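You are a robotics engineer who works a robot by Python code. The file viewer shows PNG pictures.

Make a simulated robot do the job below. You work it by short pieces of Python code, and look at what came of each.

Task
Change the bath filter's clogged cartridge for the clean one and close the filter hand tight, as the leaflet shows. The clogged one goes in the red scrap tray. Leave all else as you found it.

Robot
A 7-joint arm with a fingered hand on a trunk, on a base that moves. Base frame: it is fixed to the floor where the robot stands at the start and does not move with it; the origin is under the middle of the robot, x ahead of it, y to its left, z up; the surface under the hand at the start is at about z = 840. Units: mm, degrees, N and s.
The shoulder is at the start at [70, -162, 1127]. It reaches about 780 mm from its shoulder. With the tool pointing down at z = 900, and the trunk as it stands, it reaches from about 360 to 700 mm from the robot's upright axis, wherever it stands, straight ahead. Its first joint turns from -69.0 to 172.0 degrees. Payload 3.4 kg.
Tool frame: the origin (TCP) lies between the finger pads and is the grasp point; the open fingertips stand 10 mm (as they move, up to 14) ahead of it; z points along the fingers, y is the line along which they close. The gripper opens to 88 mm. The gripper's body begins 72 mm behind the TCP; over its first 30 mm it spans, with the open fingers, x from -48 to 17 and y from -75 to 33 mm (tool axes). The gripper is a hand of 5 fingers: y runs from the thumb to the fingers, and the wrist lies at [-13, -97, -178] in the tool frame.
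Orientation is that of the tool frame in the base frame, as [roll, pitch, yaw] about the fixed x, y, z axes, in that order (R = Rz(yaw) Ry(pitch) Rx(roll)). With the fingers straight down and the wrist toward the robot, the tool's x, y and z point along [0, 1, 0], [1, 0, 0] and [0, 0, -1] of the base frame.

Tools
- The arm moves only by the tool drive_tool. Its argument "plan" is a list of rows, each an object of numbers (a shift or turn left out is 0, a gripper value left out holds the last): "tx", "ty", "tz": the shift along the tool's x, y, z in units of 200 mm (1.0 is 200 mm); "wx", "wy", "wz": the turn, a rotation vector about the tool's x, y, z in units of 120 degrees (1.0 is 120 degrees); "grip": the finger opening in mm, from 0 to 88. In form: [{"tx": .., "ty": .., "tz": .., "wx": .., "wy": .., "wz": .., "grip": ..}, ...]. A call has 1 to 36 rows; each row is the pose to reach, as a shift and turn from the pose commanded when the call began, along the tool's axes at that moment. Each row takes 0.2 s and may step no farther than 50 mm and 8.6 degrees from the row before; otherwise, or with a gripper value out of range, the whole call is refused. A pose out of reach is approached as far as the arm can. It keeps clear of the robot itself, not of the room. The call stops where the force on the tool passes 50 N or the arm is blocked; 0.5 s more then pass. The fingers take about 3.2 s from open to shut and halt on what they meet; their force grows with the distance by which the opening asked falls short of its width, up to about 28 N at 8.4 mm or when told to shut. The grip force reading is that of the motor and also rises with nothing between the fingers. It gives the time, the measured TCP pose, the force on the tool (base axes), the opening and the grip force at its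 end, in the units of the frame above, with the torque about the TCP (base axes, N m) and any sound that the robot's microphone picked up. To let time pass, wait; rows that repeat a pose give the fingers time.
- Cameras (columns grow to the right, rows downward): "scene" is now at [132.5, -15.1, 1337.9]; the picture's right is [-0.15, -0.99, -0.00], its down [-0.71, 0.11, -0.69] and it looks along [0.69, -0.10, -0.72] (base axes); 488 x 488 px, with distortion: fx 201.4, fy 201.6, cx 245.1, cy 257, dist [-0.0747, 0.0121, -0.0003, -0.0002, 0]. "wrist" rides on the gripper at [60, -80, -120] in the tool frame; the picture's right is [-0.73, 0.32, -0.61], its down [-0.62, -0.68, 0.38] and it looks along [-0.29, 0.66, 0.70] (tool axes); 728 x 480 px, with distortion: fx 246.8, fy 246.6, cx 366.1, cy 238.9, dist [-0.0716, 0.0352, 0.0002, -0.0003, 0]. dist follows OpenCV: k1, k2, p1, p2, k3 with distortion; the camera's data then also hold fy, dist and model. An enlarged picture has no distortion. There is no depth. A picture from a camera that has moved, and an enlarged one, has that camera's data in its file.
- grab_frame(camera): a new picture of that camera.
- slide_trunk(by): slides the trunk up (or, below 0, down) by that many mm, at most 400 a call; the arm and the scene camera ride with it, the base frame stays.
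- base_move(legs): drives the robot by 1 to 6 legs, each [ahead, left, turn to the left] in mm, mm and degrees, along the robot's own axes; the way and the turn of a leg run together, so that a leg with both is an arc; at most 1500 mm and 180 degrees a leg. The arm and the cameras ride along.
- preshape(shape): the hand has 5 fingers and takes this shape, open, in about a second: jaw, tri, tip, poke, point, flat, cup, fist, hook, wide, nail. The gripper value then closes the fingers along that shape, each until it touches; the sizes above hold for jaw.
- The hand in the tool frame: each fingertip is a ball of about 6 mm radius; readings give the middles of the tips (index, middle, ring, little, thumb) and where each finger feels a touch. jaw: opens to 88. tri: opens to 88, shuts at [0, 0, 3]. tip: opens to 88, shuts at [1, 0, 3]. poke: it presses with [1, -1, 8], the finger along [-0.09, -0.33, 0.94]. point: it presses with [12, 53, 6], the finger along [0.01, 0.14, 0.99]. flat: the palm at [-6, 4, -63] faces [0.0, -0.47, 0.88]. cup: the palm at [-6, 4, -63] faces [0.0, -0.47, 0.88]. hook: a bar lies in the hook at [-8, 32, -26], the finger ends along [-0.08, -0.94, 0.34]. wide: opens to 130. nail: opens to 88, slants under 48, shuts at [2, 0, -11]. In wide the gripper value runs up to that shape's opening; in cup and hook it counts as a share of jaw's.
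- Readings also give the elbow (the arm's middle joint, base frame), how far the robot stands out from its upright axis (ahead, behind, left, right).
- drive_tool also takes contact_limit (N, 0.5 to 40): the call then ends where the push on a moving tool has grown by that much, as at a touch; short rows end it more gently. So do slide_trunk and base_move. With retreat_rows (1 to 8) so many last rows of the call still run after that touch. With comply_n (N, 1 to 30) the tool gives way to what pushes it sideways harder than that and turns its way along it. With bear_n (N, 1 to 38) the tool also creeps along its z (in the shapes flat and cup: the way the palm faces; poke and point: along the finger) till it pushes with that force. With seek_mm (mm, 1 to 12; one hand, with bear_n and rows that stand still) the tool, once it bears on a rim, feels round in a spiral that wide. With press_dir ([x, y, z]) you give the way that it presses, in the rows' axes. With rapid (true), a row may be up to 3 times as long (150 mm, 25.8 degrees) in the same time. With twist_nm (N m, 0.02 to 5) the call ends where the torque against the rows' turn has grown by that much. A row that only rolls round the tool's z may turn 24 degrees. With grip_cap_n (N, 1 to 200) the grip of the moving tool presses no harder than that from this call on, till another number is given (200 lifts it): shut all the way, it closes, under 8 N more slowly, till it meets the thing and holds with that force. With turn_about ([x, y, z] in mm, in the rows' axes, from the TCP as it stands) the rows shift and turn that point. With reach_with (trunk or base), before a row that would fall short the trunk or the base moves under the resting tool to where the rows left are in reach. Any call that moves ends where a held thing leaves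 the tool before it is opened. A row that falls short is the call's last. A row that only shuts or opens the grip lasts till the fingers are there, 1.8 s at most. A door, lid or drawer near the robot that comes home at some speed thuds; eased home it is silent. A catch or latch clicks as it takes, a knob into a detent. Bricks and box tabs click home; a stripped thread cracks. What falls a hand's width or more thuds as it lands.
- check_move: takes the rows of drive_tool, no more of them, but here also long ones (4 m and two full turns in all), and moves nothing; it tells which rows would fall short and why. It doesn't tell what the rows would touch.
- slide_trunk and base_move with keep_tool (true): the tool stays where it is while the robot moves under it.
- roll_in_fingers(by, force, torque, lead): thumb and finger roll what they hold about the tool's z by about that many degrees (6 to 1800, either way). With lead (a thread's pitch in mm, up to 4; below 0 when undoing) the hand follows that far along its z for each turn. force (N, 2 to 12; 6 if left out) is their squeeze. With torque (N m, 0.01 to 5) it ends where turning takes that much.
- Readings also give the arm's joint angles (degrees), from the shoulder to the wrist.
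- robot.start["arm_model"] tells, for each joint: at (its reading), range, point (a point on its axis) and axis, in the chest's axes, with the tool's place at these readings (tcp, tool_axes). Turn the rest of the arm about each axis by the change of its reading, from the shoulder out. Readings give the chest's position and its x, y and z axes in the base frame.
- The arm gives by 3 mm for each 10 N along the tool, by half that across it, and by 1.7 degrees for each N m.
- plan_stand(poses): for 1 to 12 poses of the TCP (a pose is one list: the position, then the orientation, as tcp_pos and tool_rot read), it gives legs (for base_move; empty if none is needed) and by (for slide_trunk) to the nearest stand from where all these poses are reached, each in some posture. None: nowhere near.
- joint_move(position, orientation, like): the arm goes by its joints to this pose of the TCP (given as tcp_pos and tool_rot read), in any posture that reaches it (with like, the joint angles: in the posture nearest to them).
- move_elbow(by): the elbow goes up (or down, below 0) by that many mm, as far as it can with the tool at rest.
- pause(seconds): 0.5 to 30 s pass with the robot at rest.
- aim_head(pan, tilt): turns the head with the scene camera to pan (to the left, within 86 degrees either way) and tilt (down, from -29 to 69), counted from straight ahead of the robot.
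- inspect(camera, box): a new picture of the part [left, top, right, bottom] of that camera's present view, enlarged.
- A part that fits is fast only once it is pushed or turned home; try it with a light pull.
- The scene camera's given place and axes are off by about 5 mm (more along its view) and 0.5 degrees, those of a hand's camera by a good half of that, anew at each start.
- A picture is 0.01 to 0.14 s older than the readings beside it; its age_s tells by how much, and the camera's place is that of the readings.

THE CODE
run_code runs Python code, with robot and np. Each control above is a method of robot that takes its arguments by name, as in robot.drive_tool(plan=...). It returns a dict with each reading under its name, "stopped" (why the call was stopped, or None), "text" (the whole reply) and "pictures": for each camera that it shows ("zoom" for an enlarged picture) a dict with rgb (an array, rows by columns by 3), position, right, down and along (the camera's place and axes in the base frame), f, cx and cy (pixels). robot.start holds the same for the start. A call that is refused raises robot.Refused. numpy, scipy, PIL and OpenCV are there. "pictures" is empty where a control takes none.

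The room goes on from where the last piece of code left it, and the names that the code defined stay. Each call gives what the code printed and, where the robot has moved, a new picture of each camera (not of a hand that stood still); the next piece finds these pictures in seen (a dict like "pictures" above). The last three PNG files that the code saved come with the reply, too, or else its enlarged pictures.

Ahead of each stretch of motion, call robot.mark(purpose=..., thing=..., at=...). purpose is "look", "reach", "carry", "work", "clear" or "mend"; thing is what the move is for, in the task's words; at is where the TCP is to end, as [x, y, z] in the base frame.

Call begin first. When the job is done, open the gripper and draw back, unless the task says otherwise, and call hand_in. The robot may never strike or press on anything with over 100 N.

Request:
begin()

```text
The code runs in /workdir/runs/start0.
time_s: 0.0
tcp_pos: [476.9, -272.2, 1259.9]
tool_rot: [180.0, 0.0, 90.1]
force: [0.5, -0.4, 0.0]
ft_torque: [0.0, 0.0, -0.02]
width: 87.8
finger_force: 0.0
shape: jaw
fingertips: [[4.8, 49.0, 2.1], [-9.4, 50.2, 3.1], [-23.3, 50.4, -0.6], [-35.8, 47.3, -15.8], [-0.2, -50.5, 0.8]]
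joint angles: [-13.7, 135.5, 38.1, 86.8, 119.5, -72.1, 24.9]
elbow: [147.2, -363.6, 1345.5]
trunk travel left (down, up): [-613.0, 327.0]
robot x, y, heading: [1.1, -0.0, 0.0]
stands out: [540.0, 261.0, 261.0, 444.0]
chest position: [0.5, -1.3, 1127.5]
chest axes: [[1.0, 0.0, -0.0003], [0.0, 1.0, 0.0019], [0.0003, -0.0019, 1.0]]
head pan, tilt: [-8.6, 46.0]
at 0 s; pictures: scene, wrist
```

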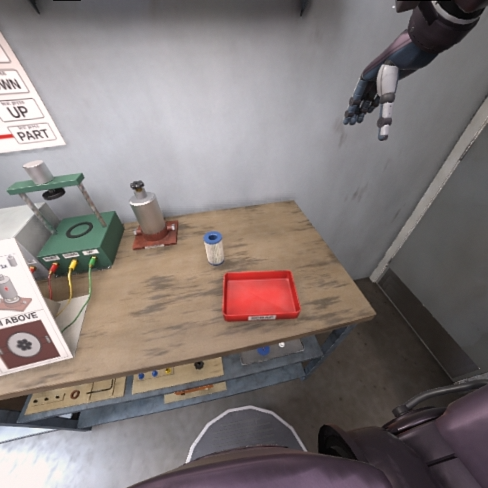

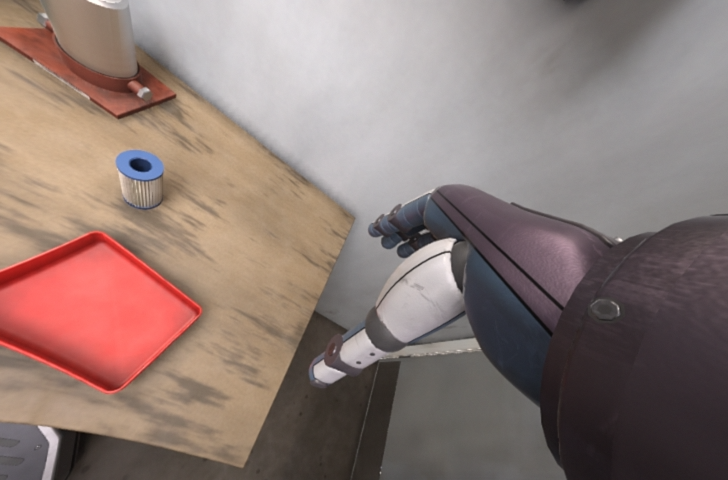

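```python
from PIL import Image
print(robot.start.keys())
print(robot.start['arm_model'])
p=robot.start['pictures']
for k in p: print(k,{a:b for a,b in p[k].items() if a!='rgb'})
r=robot.inspect(camera='scene',box=[110,170,200,260]); Image.fromarray(r['pictures']['zoom']['rgb']).save('a.png'); print(r['text'])
r=robot.inspect(camera='scene',box=[0,230,140,380]); Image.fromarray(r['pictures']['zoom']['rgb']).save('b.png')
r=robot.inspect(camera='scene',box=[190,220,310,340]); Image.fromarray(r['pictures']['zoom']['rgb']).save('c.png')
```

```text
dict_keys(['stopped', 'text', 'time_s', 'tcp_pos', 'tool_rot', 'force', 'ft_torque', 'width', 'finger_force', 'shape', 'fingertips', 'joint angles', 'elbow', 'trunk travel left (down, up)', 'robot x, y, heading', 'stands out', 'chest position', 'chest axes', 'head pan, tilt', 'pictures', 'arm_model'])
{'at': [-13.68, 135.49, 38.1, 86.75, 119.55, -72.05, 24.86], 'range': [[-66.0, 170.0], [-23.0, 147.0], [-147.0, 147.0], [2.0, 144.0], [-164.0, 164.0], [-81.0, 81.0], [-172.0, 172.0]], 'point': [[69.6, -92.9, 0.2], [69.6, -159.5, 0.3], [85.2, -224.3, 64.7], [146.4, -363.1, 221.5], [222.9, -350.3, 263.7], [378.2, -279.3, 312.1], [411.3, -279.4, 268.2]], 'axis': [[0.0, -1.0, 0.0019], [-0.9717, 0.0005, 0.2361], [0.1684, -0.6997, 0.6943], [-0.4694, 0.5624, 0.6807], [0.8749, 0.4001, 0.2727], [0.335, -0.9068, 0.2558], [0.6023, -0.0027, -0.7983]], 'slides': [False, False, False, False, False, False, False], 'tcp': [475.2, -267.2, 134.3], 'tool_axes': [[0.0007, 1.0, -0.0029], [1.0, -0.0007, 0.0006], [0.0006, -0.0029, -1.0]]}
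scene {'position': array([ 132.5,  -15.1, 1337.9]), 'right': array([-0.1502, -0.9887, -0.0019]), 'down': array([-0.7119,  0.1095, -0.6937]), 'along': array([ 0.686 , -0.1029, -0.7203]), 'f': 201.4, 'cx': 245.1, 'cy': 257.0, 'fy': 201.6, 'dist': array([-0.0747,  0.0121, -0.0003, -0.0002,  0.    ]), 'model': 'radial', 'age_s': 0.103}
wrist {'position': array([ 395.8, -213.1, 1379.3]), 'right': array([ 0.3227, -0.7264,  0.6068]), 'down': array([-0.6807, -0.6236, -0.3843]), 'along': array([ 0.6575, -0.289 , -0.6958]), 'f': 246.8, 'cx': 366.1, 'cy': 238.9, 'fy': 246.6, 'dist': array([-0.0716,  0.0352,  0.0002, -0.0003,  0.    ]), 'model': 'radial', 'age_s': 0.099}
5.07 times; it has an f, cx and cy of its own
at 0 s; pictures: a.png, b.png, c.png
```

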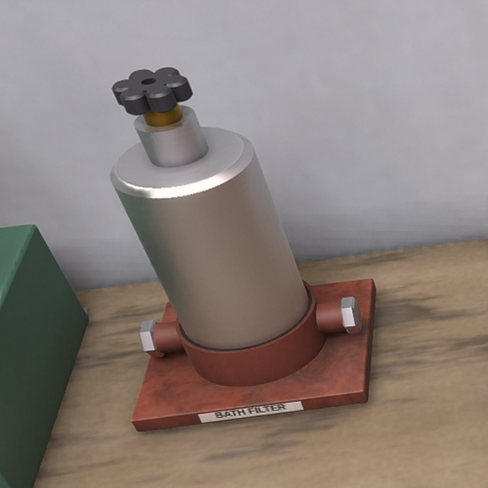

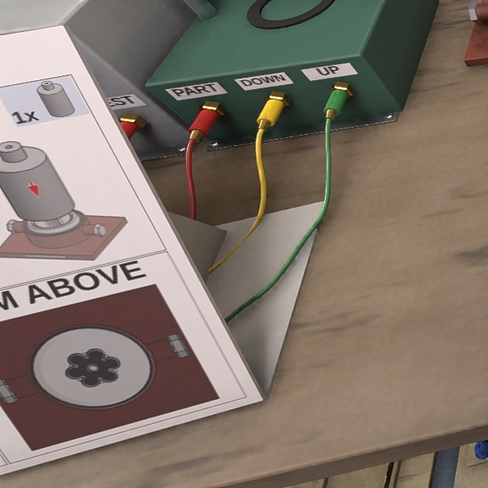

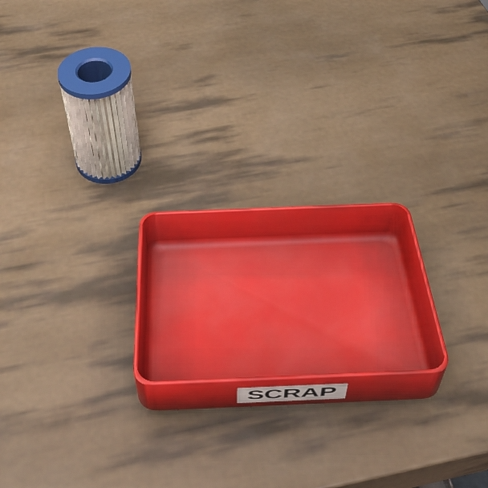

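```python
S0=robot.start['pictures']
Z={}
def zoom(cam,box,name=None):
    r=robot.inspect(camera=cam,box=box); z=r['pictures']['zoom']
    if name: Image.fromarray(z['rgb']).save(name+'.png'); Z[name]=z
    return z
z0f=zoom('scene',[110,170,200,260]); z0c=zoom('scene',[190,220,310,340])
z0w=zoom('wrist',[0,0,240,240])
robot.mark(purpose='look',thing='leaflet',at=robot.start['tcp_pos'])
r=robot.aim_head(pan=35,tilt=42)
print(r['text'])
```

```text
time_s: 1.5
tcp_pos: [477.1, -272.2, 1260.2]
tool_rot: [180.0, 0.0, 90.1]
force: [-0.3, 0.3, -0.8]
ft_torque: [0.01, 0.02, 0.0]
width: 87.8
finger_force: 0.0
shape: jaw
fingertips: [[4.8, 49.0, 2.1], [-9.4, 50.2, 3.1], [-23.3, 50.4, -0.6], [-35.8, 47.3, -15.8], [-0.2, -50.5, 0.8]]
joint angles: [-13.7, 135.5, 38.1, 86.6, 119.6, -72.1, 24.8]
elbow: [147.2, -363.6, 1345.5]
trunk travel left (down, up): [-613.0, 327.0]
robot x, y, heading: [1.1, -0.0, 0.0]
stands out: [540.0, 261.0, 261.0, 443.0]
chest position: [0.5, -1.2, 1127.5]
chest axes: [[1.0, 0.0, -0.0003], [0.0, 1.0, 0.0019], [0.0003, -0.0019, 1.0]]
head pan, tilt: [34.9, 42.0]
at 2 s; pictures: scene, wrist, 005_zoom.png, 006_zoom.png, 007_zoom.png
```

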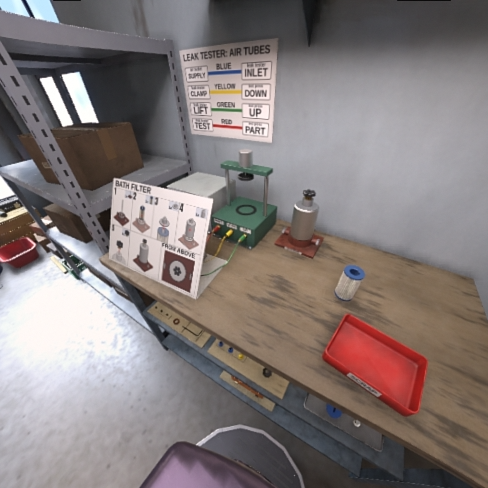

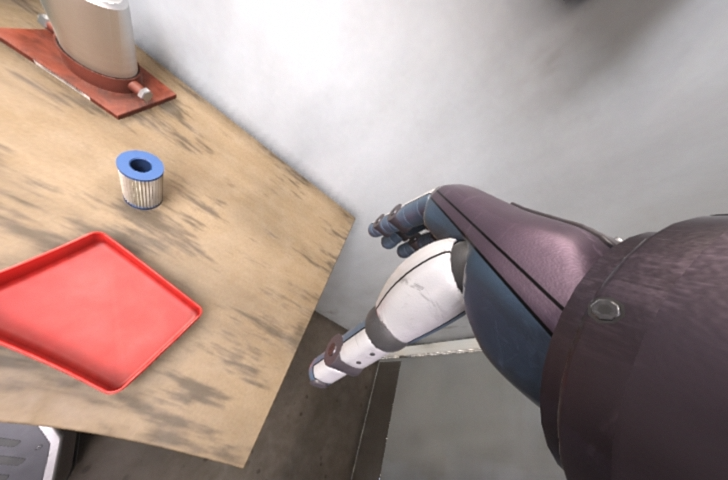

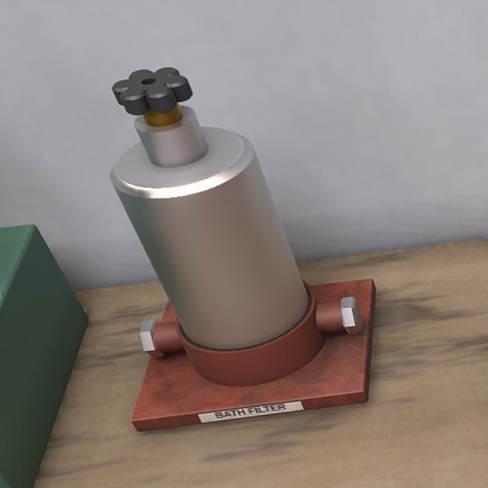

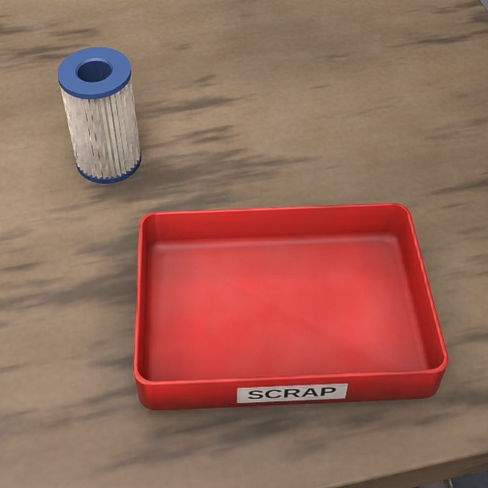

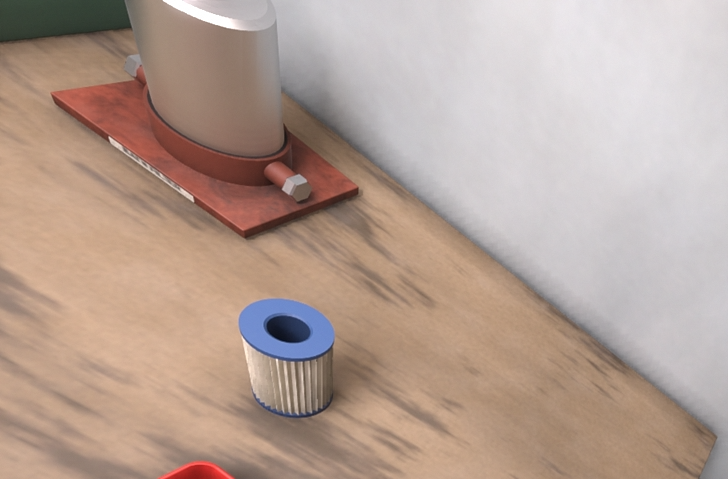

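```python
S1=seen
def zs(cam,box,name,scale=2):
    z=zoom(cam,box); Z[name]=z
    im=Image.fromarray(z['rgb']); im=im.resize((int(im.width*scale),int(im.height*scale)),Image.LANCZOS); im.save(name+'.png'); return z
zs('scene',[100,170,230,300],'a')
zs('scene',[105,175,175,245],'b')
zs('scene',[145,190,215,260],'c')
```

```text
at 2 s; pictures: a.png, b.png, c.png
```

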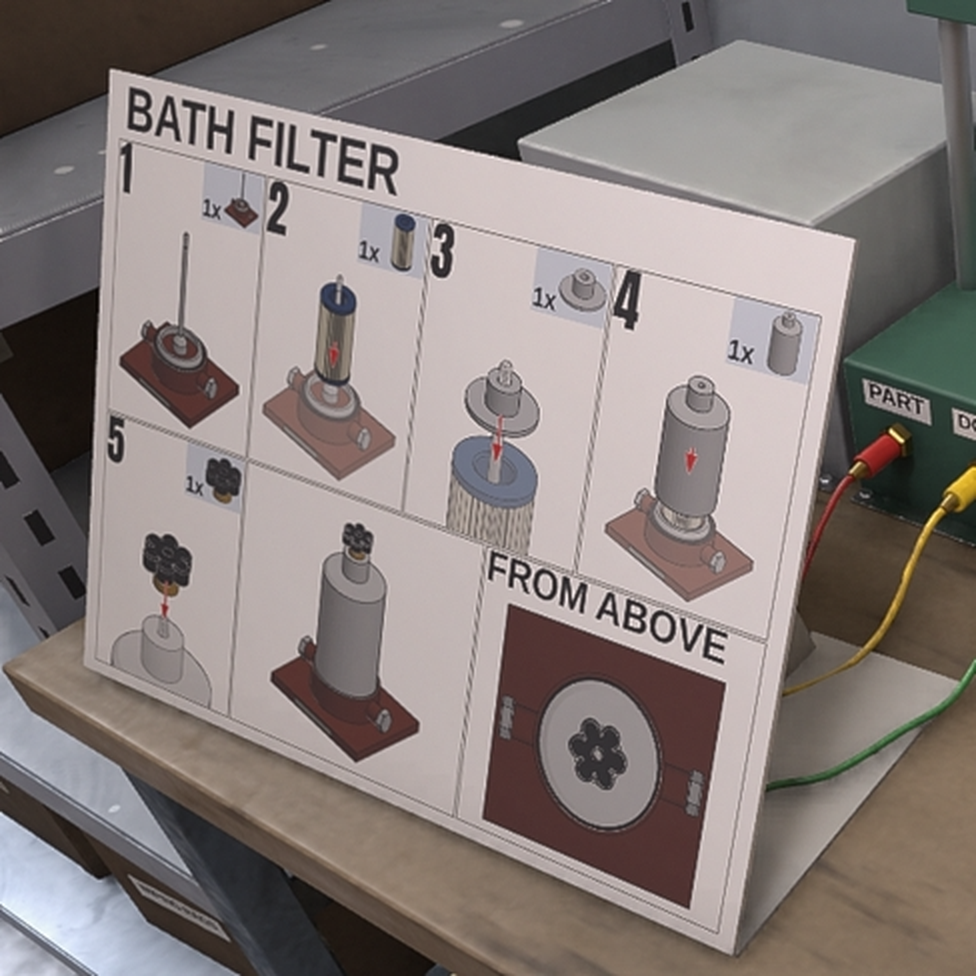

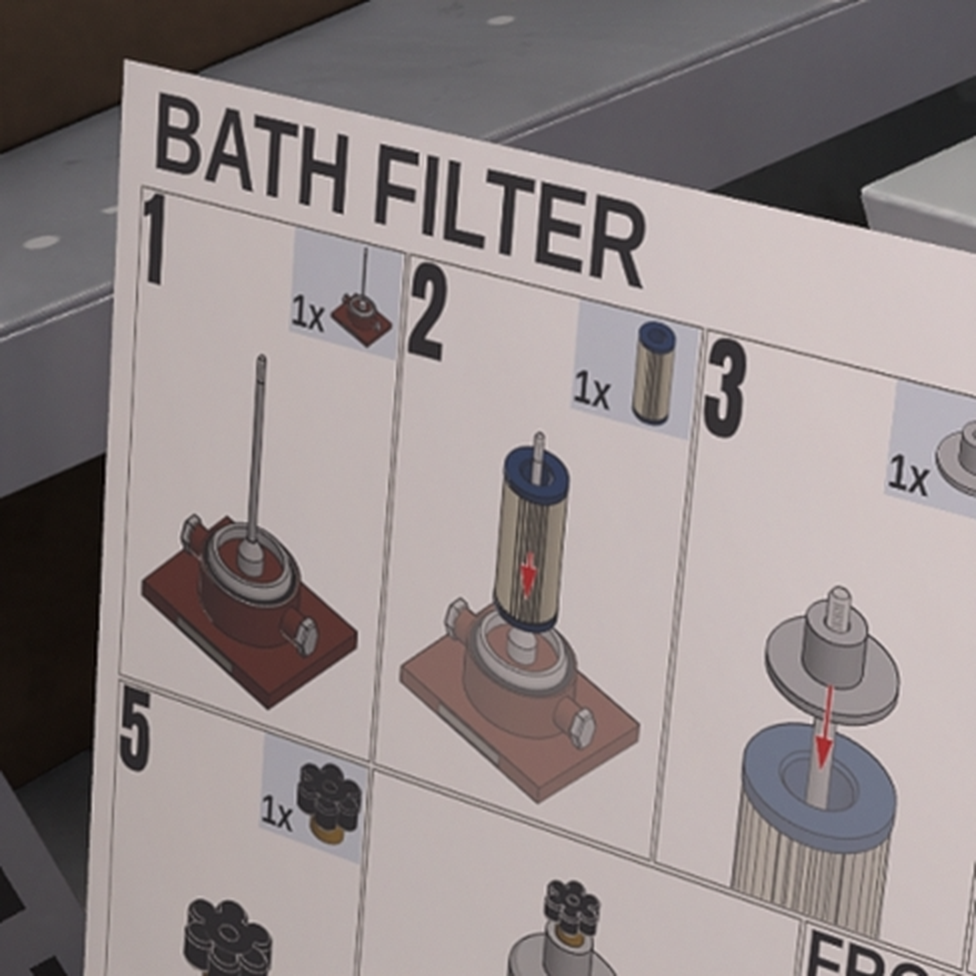

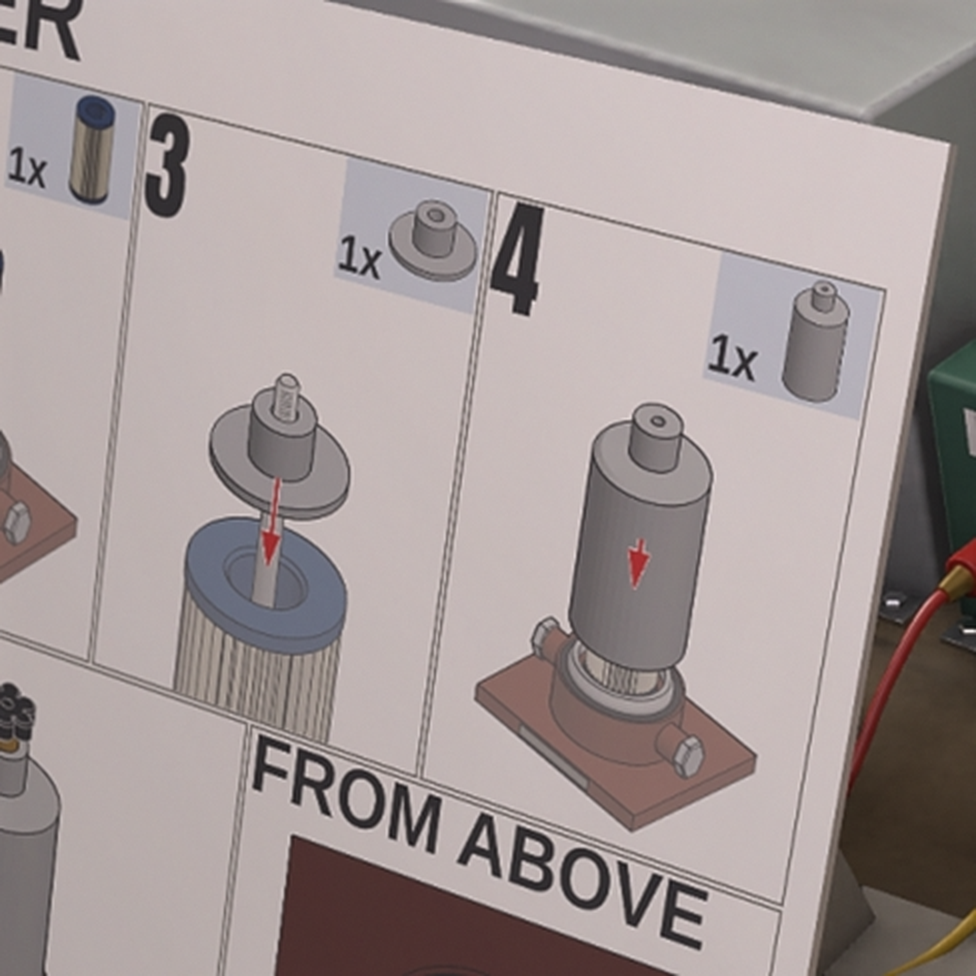

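```python
zs('scene',[103,218,168,283],'a')
z1f=zs('scene',[260,180,340,260],'b')
z1c=zs('scene',[320,250,385,315],'c')
```

```text
at 2 s; pictures: a.png, b.png, c.png
```

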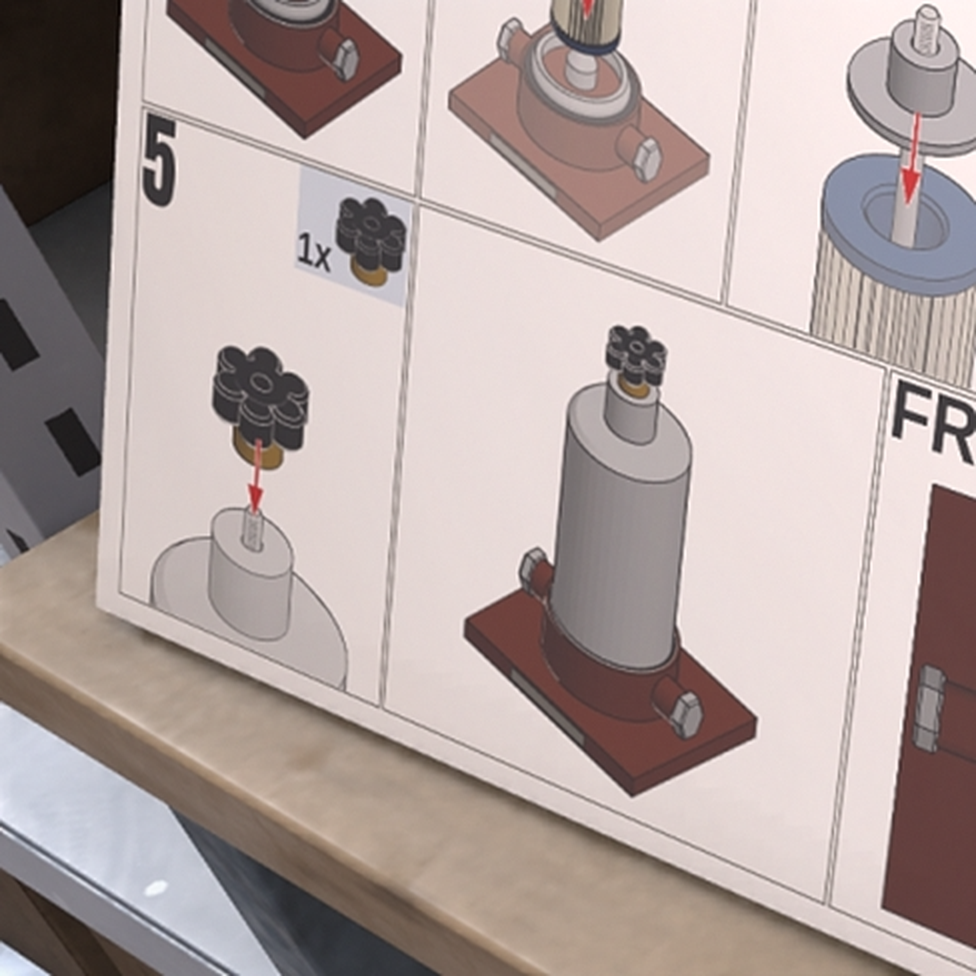

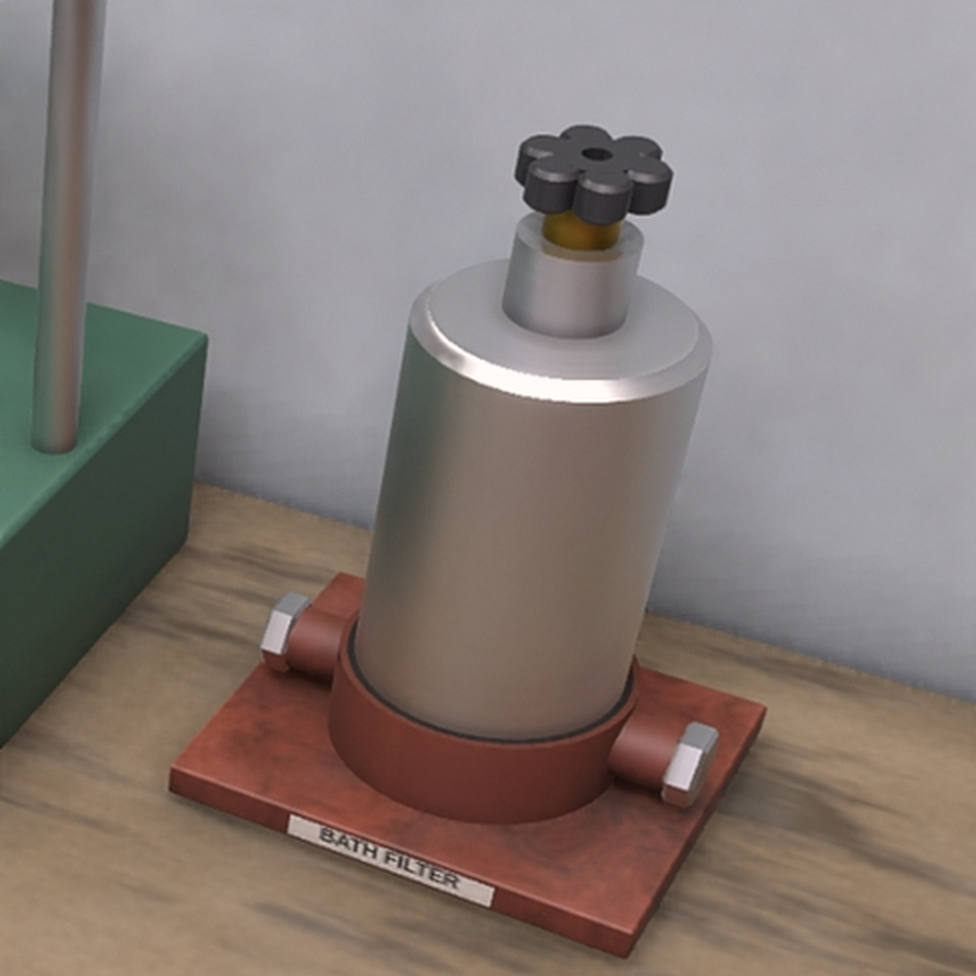

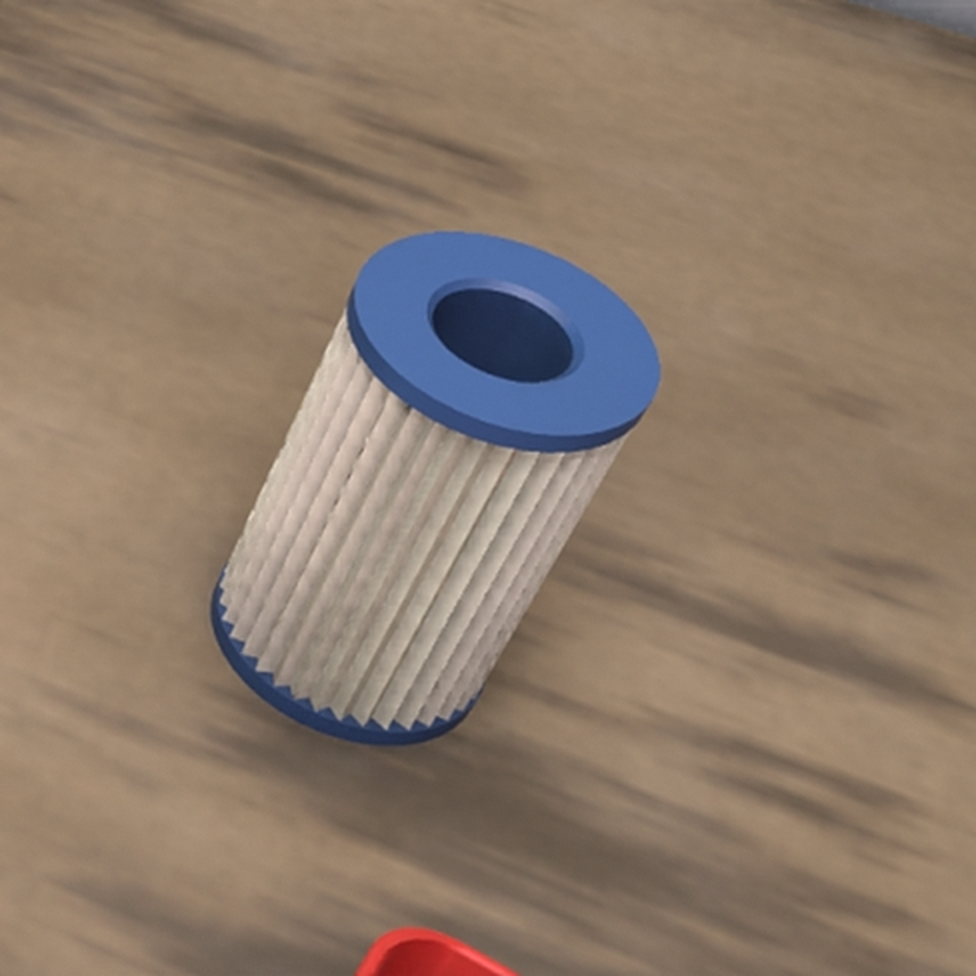

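```python
import cv2
from scipy.spatial.transform import Rotation as Rot, Slerp
from scipy.optimize import least_squares
np.set_printoptions(precision=2,suppress=True,linewidth=150)
def ray(c,u,v,s=1):
    if s!=1: u=(u+0.5)/s-0.5; v=(v+0.5)/s-0.5
    if c.get('dist') is not None:
        K=np.array([[c['f'],0,c['cx']],[0,c.get('fy',c['f']),c['cy']],[0,0,1]])
        x,y=cv2.undistortPointsIter(np.array([[[u,v]]],float),K,np.array(c['dist']),None,None,(3,100,1e-9))[0,0]
    else: x=(u-c['cx'])/c['f']; y=(v-c['cy'])/c.get('fy',c['f'])
    d=np.array(c['along'])+x*np.array(c['right'])+y*np.array(c['down'])
    return np.array(c['position'],float),d/np.linalg.norm(d)
def onz(c,u,v,z,s=1):
    o,d=ray(c,u,v,s); return o+d*(z-o[2])/d[2]
def proj(c,P,s=1):
    P=np.atleast_2d(P)-np.array(c['position'])
    x=P@c['right']/(P@c['along']); y=P@c['down']/(P@c['along'])
    if c.get('dist') is not None:
        k1,k2,p1,p2,k3=c['dist']; r2=x*x+y*y; g=1+k1*r2+k2*r2*r2+k3*r2**3
        x,y=x*g+2*p1*x*y+p2*(r2+2*x*x), y*g+p1*(r2+2*y*y)+2*p2*x*y
    uv=np.stack([c['f']*x+c['cx'],c.get('fy',c['f'])*y+c['cy']],1)
    return (uv+0.5)*s-0.5
def tri(rays):
    A=np.zeros((3,3));b=np.zeros(3)
    for o,d in rays:
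        M=np.eye(3)-np.outer(d,d);A+=M;b+=M@o
    P=np.linalg.solve(A,b)
    return P,[np.linalg.norm(np.cross(P-o,d)) for o,d in rays]
for z in (z0f,z0c,z0w,z1f,z1c): print({a:b for a,b in z.items() if a!='rgb'},z['rgb'].shape)
print('cart top',tri([ray(z0c,94.5,70),ray(z0w,287,327),ray(z1c,506,330,2)]))
print('plate FR corner top',tri([ray(z0f,367,394),ray(z0w,246,232),ray(z1f,633,936,2)]))
print('plate FL corner top',tri([ray(z0f,131.5,421),ray(z0w,51,94),ray(z1f,170,768,2)]))
print('plate BR corner top',tri([ray(z0f,375,279),ray(z0w,358,188),ray(z1f,768,707,2)]))
print('knob',tri([ray(z0f,149,81),ray(z1f,597,154,2)]))
print('tray', [onz(z0c,u,v,870) for u,v in [(140,213),(410,203),(448,370),(134,383)]])
print('table',[onz(S0['scene'],u,v,840) for u,v in [(294,200),(376,316),(0,398),(180,214)]])
print(tri([ray(S0['scene'],376,316),ray(S0['wrist'],244,467)]),tri([ray(S0['scene'],294,200),ray(S0['wrist'],356,218)]))
```

```text
{'position': array([ 132.5,  -15.1, 1337.9]), 'right': array([-0.15, -0.99, -0.  ]), 'down': array([-0.71,  0.11, -0.69]), 'along': array([ 0.69, -0.1 , -0.72]), 'f': 1021.1, 'cx': 717.2, 'cy': 466.6, 'age_s': 0.103} (488, 488, 3)
{'position': array([ 132.5,  -15.1, 1337.9]), 'right': array([-0.15, -0.99, -0.  ]), 'down': array([-0.71,  0.11, -0.69]), 'along': array([ 0.69, -0.1 , -0.72]), 'f': 803.4, 'cx': 223.6, 'cy': 149.5, 'age_s': 0.103} (488, 488, 3)
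{'position': array([ 395.8, -213.1, 1379.3]), 'right': array([ 0.32, -0.73,  0.61]), 'down': array([-0.68, -0.62, -0.38]), 'along': array([ 0.66, -0.29, -0.7 ]), 'f': 475.4, 'cx': 738.0, 'cy': 476.8, 'age_s': 0.099} (479, 728, 3)
{'position': array([ 121.2,   46.8, 1344. ]), 'right': array([ 0.57, -0.82, -0.  ]), 'down': array([-0.55, -0.38, -0.74]), 'along': array([ 0.61,  0.43, -0.67]), 'f': 1189.3, 'cx': -88.4, 'cy': 468.2, 'age_s': 0.109} (488, 488, 3)
{'position': array([ 121.2,   46.8, 1344. ]), 'right': array([ 0.57, -0.82, -0.  ]), 'down': array([-0.55, -0.38, -0.74]), 'along': array([ 0.61,  0.43, -0.67]), 'f': 1396.9, 'cx': -525.1, 'cy': 59.0, 'age_s': 0.109} (488, 488, 3)
cart top (array([610.99,  13.54, 941.09]), [np.float64(2.1510074359631512), np.float64(0.6046423482497633), np.float64(1.603925565532225)])
plate FR corner top (array([712.2 , 154.4 , 849.31]), [np.float64(3.993166889640535), np.float64(1.291504621471769), np.float64(2.763860711784971)])
plate FL corner top (array([703.51, 312.24, 852.06]), [np.float64(2.8797997835513867), np.float64(1.26919054865868), np.float64(1.624180255015937)])
plate BR corner top (array([846.24, 157.91, 854.05]), [np.float64(3.529637383540139), np.float64(0.5869999829575396), np.float64(3.005720807775236)])
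knob (array([ 798.32,  244.95, 1047.22]), [np.float64(2.315668144135795), np.float64(2.315668144135903)])
tray [array([522.17,  -9.89, 870.  ]), array([ 500.84, -213.38,  870.  ]), array([ 362.88, -194.31,  870.  ]), array([384.21,   4.8 , 870.  ])]
table [array([ 944.66, -374.03,  840.  ]), array([ 328.88, -408.83,  840.  ]), array([262.84, 511.22, 840.  ]), array([908.51, 156.57, 840.  ])]
(array([ 332.48, -417.9 ,  829.75]), [np.float64(0.9651802873784068), np.float64(0.965180287378328)]) (array([ 948.15, -375.52,  837.9 ]), [np.float64(0.051080677508628235), np.float64(0.051080677508726705)])
at 2 s; pictures: none, as the robot has not moved
```

```python
def onplane(c,u,v,P0,n,s=1):
    o,d=ray(c,u,v,s); return o+d*((np.array(P0)-o)@n)/(d@n)
nw=np.array([np.cos(np.radians(4)),np.sin(np.radians(4)),0]); Pw=[950,-375,840]
print('bracket',onplane(S0['scene'],301,16,Pw,nw),onplane(S1['scene'],310,45,Pw,nw))
print('tester top',tri([ray(S0['scene'],82,173),ray(S1['scene'],273,168)]),tri([ray(S0['scene'],78,180),ray(S1['scene'],267,173)]))
print('tester base',onz(S0['scene'],111,267,838),onz(S0['scene'],124,229,838))
print('leaflet',onz(S1['scene'],196,298,838),onz(S1['scene'],109,258,838),onz(S1['scene'],227,261,838),tri([ray(S0['scene'],14,238),ray(S1['scene'],212,198)]))
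print('edge',onz(S1['scene'],100,259,838),onz(S1['scene'],300,383,838),onz(S1['scene'],470,477,838))
zs('scene',[230,0,400,170],'a',1.5)
zs('scene',[130,290,330,488],'b',1.5)
F=np.array([775,237.])
poses=[[775,237,1050,180,0,110],[775,237,1230,180,0,110],[775,237,950,180,0,110],[611,13,925,180,0,110],[440,-100,930,180,0,90],[560,200,860,180,0,110]]
print(robot.plan_stand(poses=poses)['text'])
```

```text
bracket [ 944.65 -298.48 1438.54] [ 898.77  357.62 1442.59]
tester top (array([ 793.17,  393.19, 1100.3 ]), [np.float64(2.963693035910136), np.float64(2.9636930359104943)]) (array([ 791.19,  415.45, 1079.56]), [np.float64(1.6838066271281646), np.float64(1.6838066271281056)])
tester base [631.14 371.17 838.  ] [842.31 382.23 838.  ]
leaflet [340.92 385.87 838.  ] [276.85 799.01 838.  ] [526.4  411.79 838.  ] (array([ 522.85,  448.54, 1074.63]), [np.float64(2.4771323173164146), np.float64(2.4771323173162143)])
edge [252.54 823.84 838.  ] [303.9   23.84 838.  ] [ 329.43 -297.57  838.  ]
legs: None
by: None
at 2 s; pictures: scene, wrist, a.png, b.png
```

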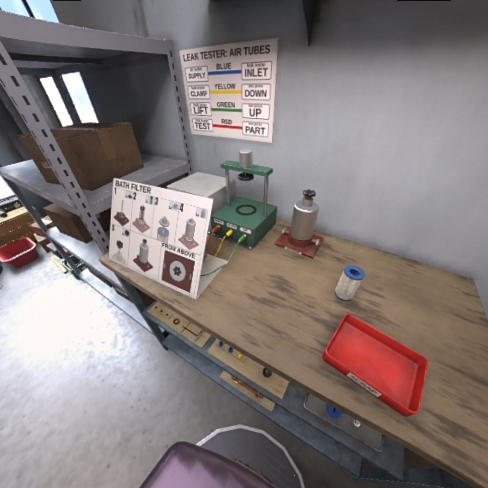

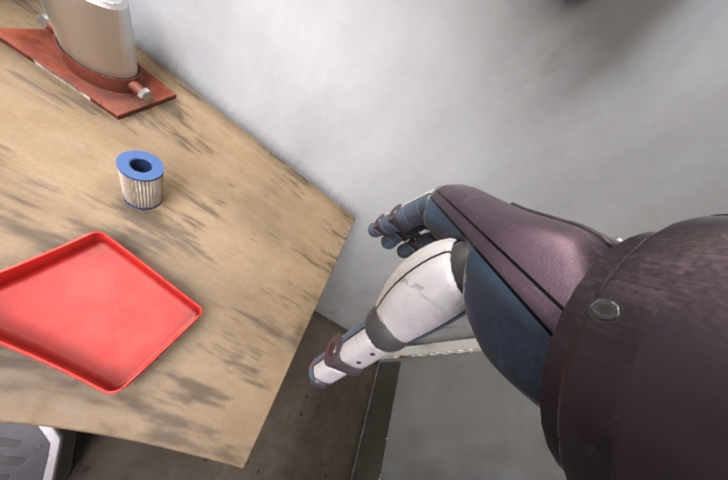

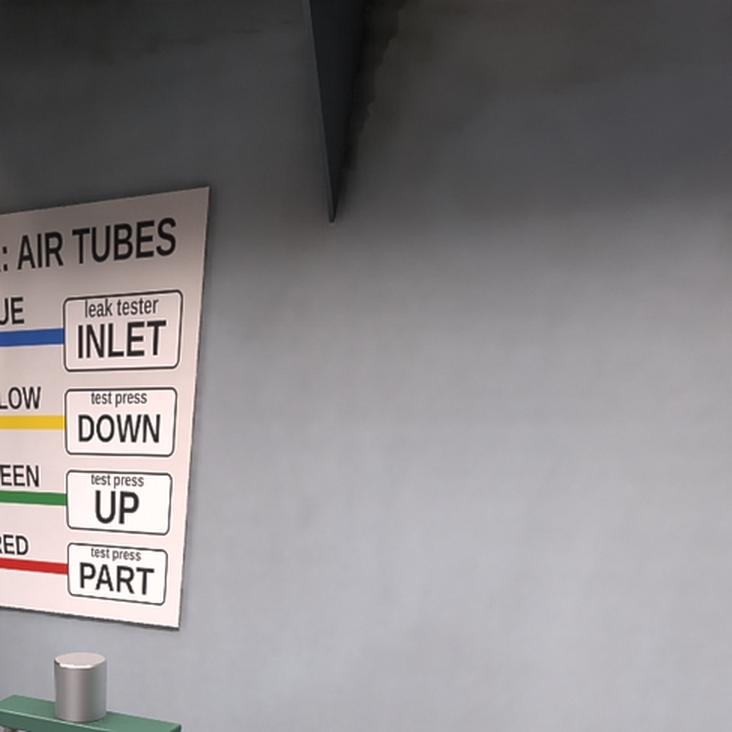

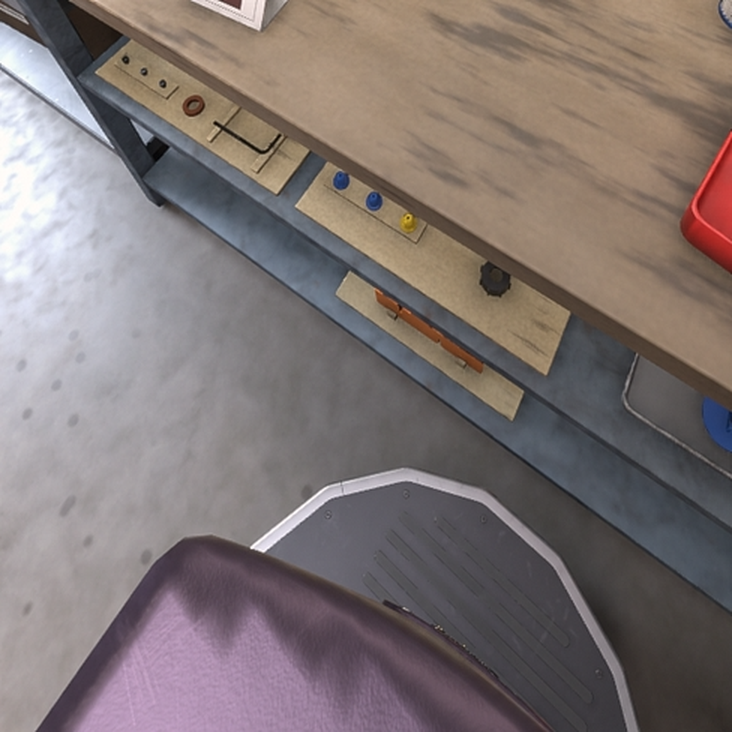

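```python
print('leg foot',onz(Z['b'],160,206,0,1.5))
for zz in (100,150,200): print(zz,onz(Z['b'],150,190,zz,1.5),onz(Z['b'],450,408,zz,1.5),onz(Z['b'],730,612,zz,1.5), 'base',onz(Z['b'],557,553,zz,1.5))
AM=robot.start['arm_model']
q0=np.array(AM['at']);AX=np.array(AM['axis']);PT=np.array(AM['point']);RG=np.array(AM['range'])
def fk(q):
    R=np.eye(3);t=np.zeros(3);pts=[]
    for i in range(7):
        pts.append(R@PT[i]+t)
        Ri=Rot.from_rotvec(AX[i]/np.linalg.norm(AX[i])*np.radians(q[i]-q0[i])).as_matrix()
        t=t+R@(PT[i]-Ri@PT[i]);R=R@Ri
    return R@np.array(AM['tcp'])+t,R@np.array(AM['tool_axes']).T,np.array(pts)
def RY(yaw): return Rot.from_euler('xyz',[180,0,yaw],degrees=True).as_matrix()
def ik(P,R,st,seed=None):
    Rb=Rot.from_euler('z',st[2],degrees=True).as_matrix(); p=Rb.T@(np.array(P)-[st[0],st[1],st[3]]);Rr=Rb.T@R
    s=q0 if seed is None else seed
    def f(q):
        a,b,_=fk(q); return np.r_[a-p,200*Rot.from_matrix(b@Rr.T).as_rotvec(),0.01*(q-s)]
    o=least_squares(f,np.clip(s,RG[:,0]+.1,RG[:,1]-.1),bounds=(RG[:,0],RG[:,1]),max_nfev=60)
    return o.x,np.linalg.norm(o.fun[:6]),Rb@fk(o.x)[2][3]+[st[0],st[1],st[3]]
for st in [(20,200,45,1250),(20,200,30,1250),(20,200,55,1280)]:
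    print(st)
    for P,y in [([775,237,1050],110),([775,237,1230],110),([775,237,950],110),([775,237,1230],130),([611,13,925],110),([440,-100,930],60),([560,200,860],110)]:
        q,e,el=ik(P,RY(y),st);print(P,y,q.round(0),round(e,1),el.round(0))
```

```text
leg foot [278.3  797.19   0.  ]
100 [275.   780.84 100.  ] [323.2  138.28 100.  ] [ 353.2  -268.13  100.  ] base [275.23 -63.46 100.  ]
150 [268.82 751.33 150.  ] [315.08 134.6  150.  ] [ 343.88 -255.47  150.  ] base [269.04 -59.02 150.  ]
200 [262.64 721.83 200.  ] [306.96 130.93 200.  ] [ 334.55 -242.81  200.  ] base [262.84 -54.59 200.  ]
(20, 200, 45, 1250)
[775, 237, 1050] 110 [-58. 122.  24.  66. 105. -31.  29.] 0.0 [ 476.   69. 1322.]
[775, 237, 1230] 110 [-41. 127.  30.  55. 113. -56.  15.] 0.0 [ 455.   73. 1383.]
[775, 237, 950] 110 [-66. 134.   0.  68. 135.  -4.  21.] 17.8 [ 486.  128. 1313.]
[775, 237, 1230] 130 [-49. 125.  41.  44. 125. -62. -16.] 0.0 [ 465.   78. 1362.]
[611, 13, 925] 110 [-54.  55.  49. 101.  61. -47.  13.] 0.0 [ 286. -135. 1142.]
[440, -100, 930] 60 [  48.  126. -119.  130.    0.  -45.  140.] 0.0 [ 278. -142. 1348.]
[560, 200, 860] 110 [-20.  57.   0. 114.  23. -59.  55.] 0.0 [ 344.  -69. 1083.]
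(20, 200, 30, 1250)
[775, 237, 1050] 110 [-66. 147.  22.  59. 127. -24.  20.] 10.4 [ 459.   85. 1334.]
[775, 237, 1230] 110 [-63. 147.  54.  37. 113. -61.   9.] 0.0 [ 450.   92. 1361.]
[775, 237, 950] 110 [-66. 147.  11.  74.  74.  -7.  79.] 60.8 [ 459.   81. 1332.]
[775, 237, 1230] 130 [-66. 147.  59.  27. 127. -64. -21.] 5.4 [ 455.   96. 1348.]
[611, 13, 925] 110 [-24.  79.   5.  99.  58. -39.  29.] 0.0 [ 313. -165. 1185.]
[440, -100, 930] 60 [  8. 113. -75. 132.   6. -51. 145.] 0.0 [ 302. -162. 1346.]
[560, 200, 860] 110 [-66. 147.   2. 112.   1. -33. 155.] 38.4 [ 459.   76. 1330.]
(20, 200, 55, 1280)
[775, 237, 1050] 110 [ 24.  73. -10.  70.  57. -63.  21.] 0.0 [ 468.   51. 1203.]
[775, 237, 1230] 110 [-22. 111.  18.  64.  98. -59.  20.] 0.0 [ 464.   58. 1380.]
[775, 237, 950] 110 [ 20.  64. -13.  61.  54. -50.  18.] 0.0 [ 459.   68. 1158.]
[775, 237, 1230] 130 [-29. 109.  28.  54. 112. -61. -12.] 0.0 [ 471.   63. 1366.]
[611, 13, 925] 110 [-29. 111. -67.  96. 114.  36.  25.] 0.0 [ 464.   36. 1349.]
[440, -100, 930] 60 [  79.  147. -135.  122.    9.  -42.  110.] 0.0 [ 200. -143. 1308.]
[560, 200, 860] 110 [-37.  48.  18. 111.  21. -53.  51.] 0.0 [ 325.  -51. 1103.]
at 2 s; pictures: none, as the robot has not moved
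```

```python
for st in [(15,230,40,1250),(15,230,45,1280)]:
    print(st)
    for P,y in [([775,237,1050],100),([775,237,1050],70),([775,237,1050],150),([775,237,1230],100),([775,237,950],100),([775,237,1230],130),([611,13,925],100),([450,-100,930],70),([560,200,860],100),([560,200,860],130)]:
        q,e,el=ik(P,RY(y),st,np.array([10,80,-5,80,65,-45,20.]));print(P,y,q.round(0),round(e,1),el.round(0))
```

```text
(15, 230, 40, 1250)
[775, 237, 1050] 100 [ 56.  53. -29.  64.  42. -74.  24.] 0.0 [ 460.   83. 1162.]
[775, 237, 1050] 70 [ 71.  54. -60.  61.  40. -81.  64.] 0.0 [ 472.   99. 1200.]
[775, 237, 1050] 150 [ 71.  46. -21.  28.  64. -77. -53.] 0.0 [ 477.  127. 1205.]
[775, 237, 1230] 100 [103.  55. -75.  52.  64. -81.  23.] 0.0 [ 471.   92. 1302.]
[775, 237, 950] 100 [ 46.  48. -26.  57.  38. -61.  24.] 0.0 [ 446.   93. 1119.]
[775, 237, 1230] 130 [101.  52. -63.  35.  76. -81. -19.] 0.0 [ 473.  111. 1305.]
[611, 13, 925] 100 [-33. 118. -43. 100. 135.  20.   5.] 0.0 [ 419.   -7. 1346.]
[450, -100, 930] 70 [-20. 118. -81. 122. 145.  47.  12.] 0.0 [ 388.  -37. 1365.]
[560, 200, 860] 100 [-11.  60. -11. 113.  20. -64.  65.] 0.0 [ 338.  -53. 1088.]
[560, 200, 860] 130 [-17.  67.  -7. 107.  43. -40.  29.] 0.0 [ 344.  -71. 1123.]
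(15, 230, 45, 1280)
[775, 237, 1050] 100 [ 45.  59. -22.  66.  43. -70.  26.] 0.0 [ 457.   80. 1179.]
[775, 237, 1050] 70 [ 57.  58. -42.  64.  34. -81.  62.] 0.0 [ 470.  103. 1200.]
[775, 237, 1050] 150 [ 61.  53. -17.  33.  69. -75. -53.] 0.0 [ 476.  123. 1212.]
[775, 237, 1230] 100 [ 95.  65. -68.  60.  62. -81.  25.] 0.0 [ 475.   83. 1306.]
[775, 237, 950] 100 [ 37.  53. -22.  57.  40. -56.  25.] 0.0 [ 445.   94. 1142.]
[775, 237, 1230] 130 [ 92.  62. -54.  46.  73. -81. -16.] 0.0 [ 478.   96. 1303.]
[611, 13, 925] 100 [-27. 110. -52.  96. 133.  22.   4.] 0.0 [ 426.   -6. 1349.]
[450, -100, 930] 70 [-16. 111. -90. 117. 143.  50.  15.] 0.0 [ 404.  -29. 1361.]
[560, 200, 860] 100 [-22.  58.  -3. 109.  17. -58.  68.] 0.0 [ 335.  -43. 1115.]
[560, 200, 860] 130 [-29.  65.  -1. 103.  39. -33.  32.] 0.0 [ 349.  -58. 1153.]
at 2 s; pictures: none, as the robot has not moved
```

```python
def show(r,keys=('stopped','time_s','tcp_pos','tool_rot','force','ft_torque','width','finger_force','joint angles')):
    print({k:r.get(k) for k in keys})
    ex={k:v for k,v in r.items() if k not in robot.start}
    if ex: print('  +',ex)
robot.mark(purpose='reach',thing='bath filter',at=[552,347,1260])
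r=robot.slide_trunk(by=140,keep_tool=True); show(r)
r=robot.base_move(legs=[[15,230,0],[0,0,42]]); print(r['text'])
r=robot.aim_head(pan=-45,tilt=42); show(r)
```

```text
{'stopped': None, 'time_s': 4.1, 'tcp_pos': [476.0, -271.2, 1257.2], 'tool_rot': [-179.9, 0.0, 90.1], 'force': [0.6, 0.4, 0.0], 'ft_torque': [0.04, 0.0, 0.0], 'width': 87.8, 'finger_force': 0.0, 'joint angles': [-15.6, 125.9, 27.7, 110.6, 101.7, -55.3, 41.1]}
time_s: 7.6
tcp_pos: [549.3, 345.8, 1259.0]
tool_rot: [-179.8, -0.1, 132.3]
force: [0.0, -0.9, 0.2]
ft_torque: [-0.02, -0.03, -0.02]
width: 87.8
finger_force: 0.2
shape: jaw
fingertips: [[4.8, 49.0, 2.1], [-9.4, 50.2, 3.1], [-23.3, 50.4, -0.6], [-35.8, 47.3, -15.8], [-0.2, -50.5, 0.8]]
joint angles: [-15.6, 126.0, 27.8, 110.3, 101.9, -55.5, 40.9]
elbow: [394.1, 28.9, 1442.5]
trunk travel left (down, up): [-750.0, 190.0]
robot x, y, heading: [13.3, 226.4, 42.5]
stands out: [540.0, 261.0, 261.0, 483.0]
chest position: [16.4, 226.2, 1264.0]
chest axes: [[0.7395, 0.6732, -0.0008], [-0.6732, 0.7395, 0.0017], [0.0017, -0.0007, 1.0]]
head pan, tilt: [34.9, 42.0]
{'stopped': None, 'time_s': 9.5, 'tcp_pos': [549.4, 346.3, 1260.6], 'tool_rot': [-179.9, -0.1, 132.3], 'force': [-0.2, -0.1, 0.2], 'ft_torque': [0.0, -0.03, 0.01], 'width': 87.8, 'finger_force': 0.0, 'joint angles': [-15.6, 126.0, 27.8, 110.4, 101.9, -55.4, 40.9]}
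at 10 s; pictures: scene, wrist
```

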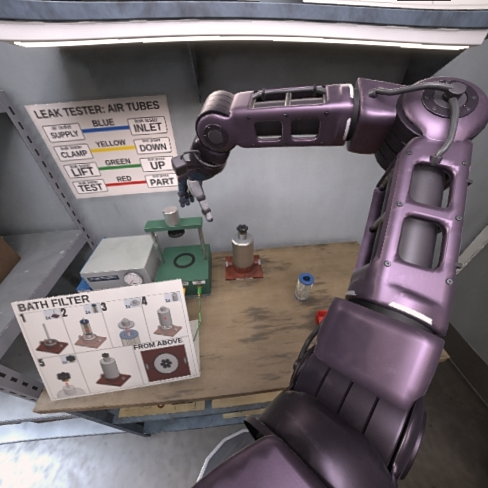

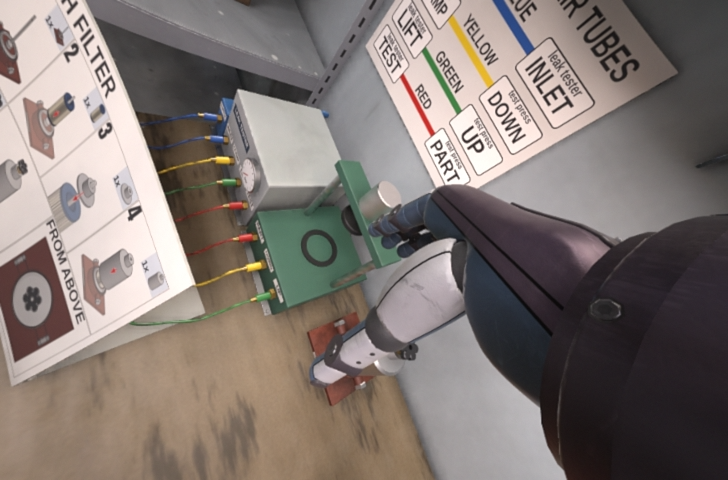

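```python
S2=seen
z2f=zs('scene',[210,218,276,284],'a')
z2c=zs('scene',[275,258,335,318],'b')
z2w=zs('wrist',[300,305,450,410],'c',1.5)
print({a:b for a,b in z2f.items() if a!='rgb'})
```

```text
{'position': array([ 139.9,  254.7, 1481. ]), 'right': array([-0.05, -1.  , -0.  ]), 'down': array([-0.67,  0.03, -0.74]), 'along': array([ 0.74, -0.03, -0.67]), 'f': 1483.2, 'cx': 259.3, 'cy': 288.4, 'age_s': 0.099}
at 10 s; pictures: a.png, b.png, c.png
```

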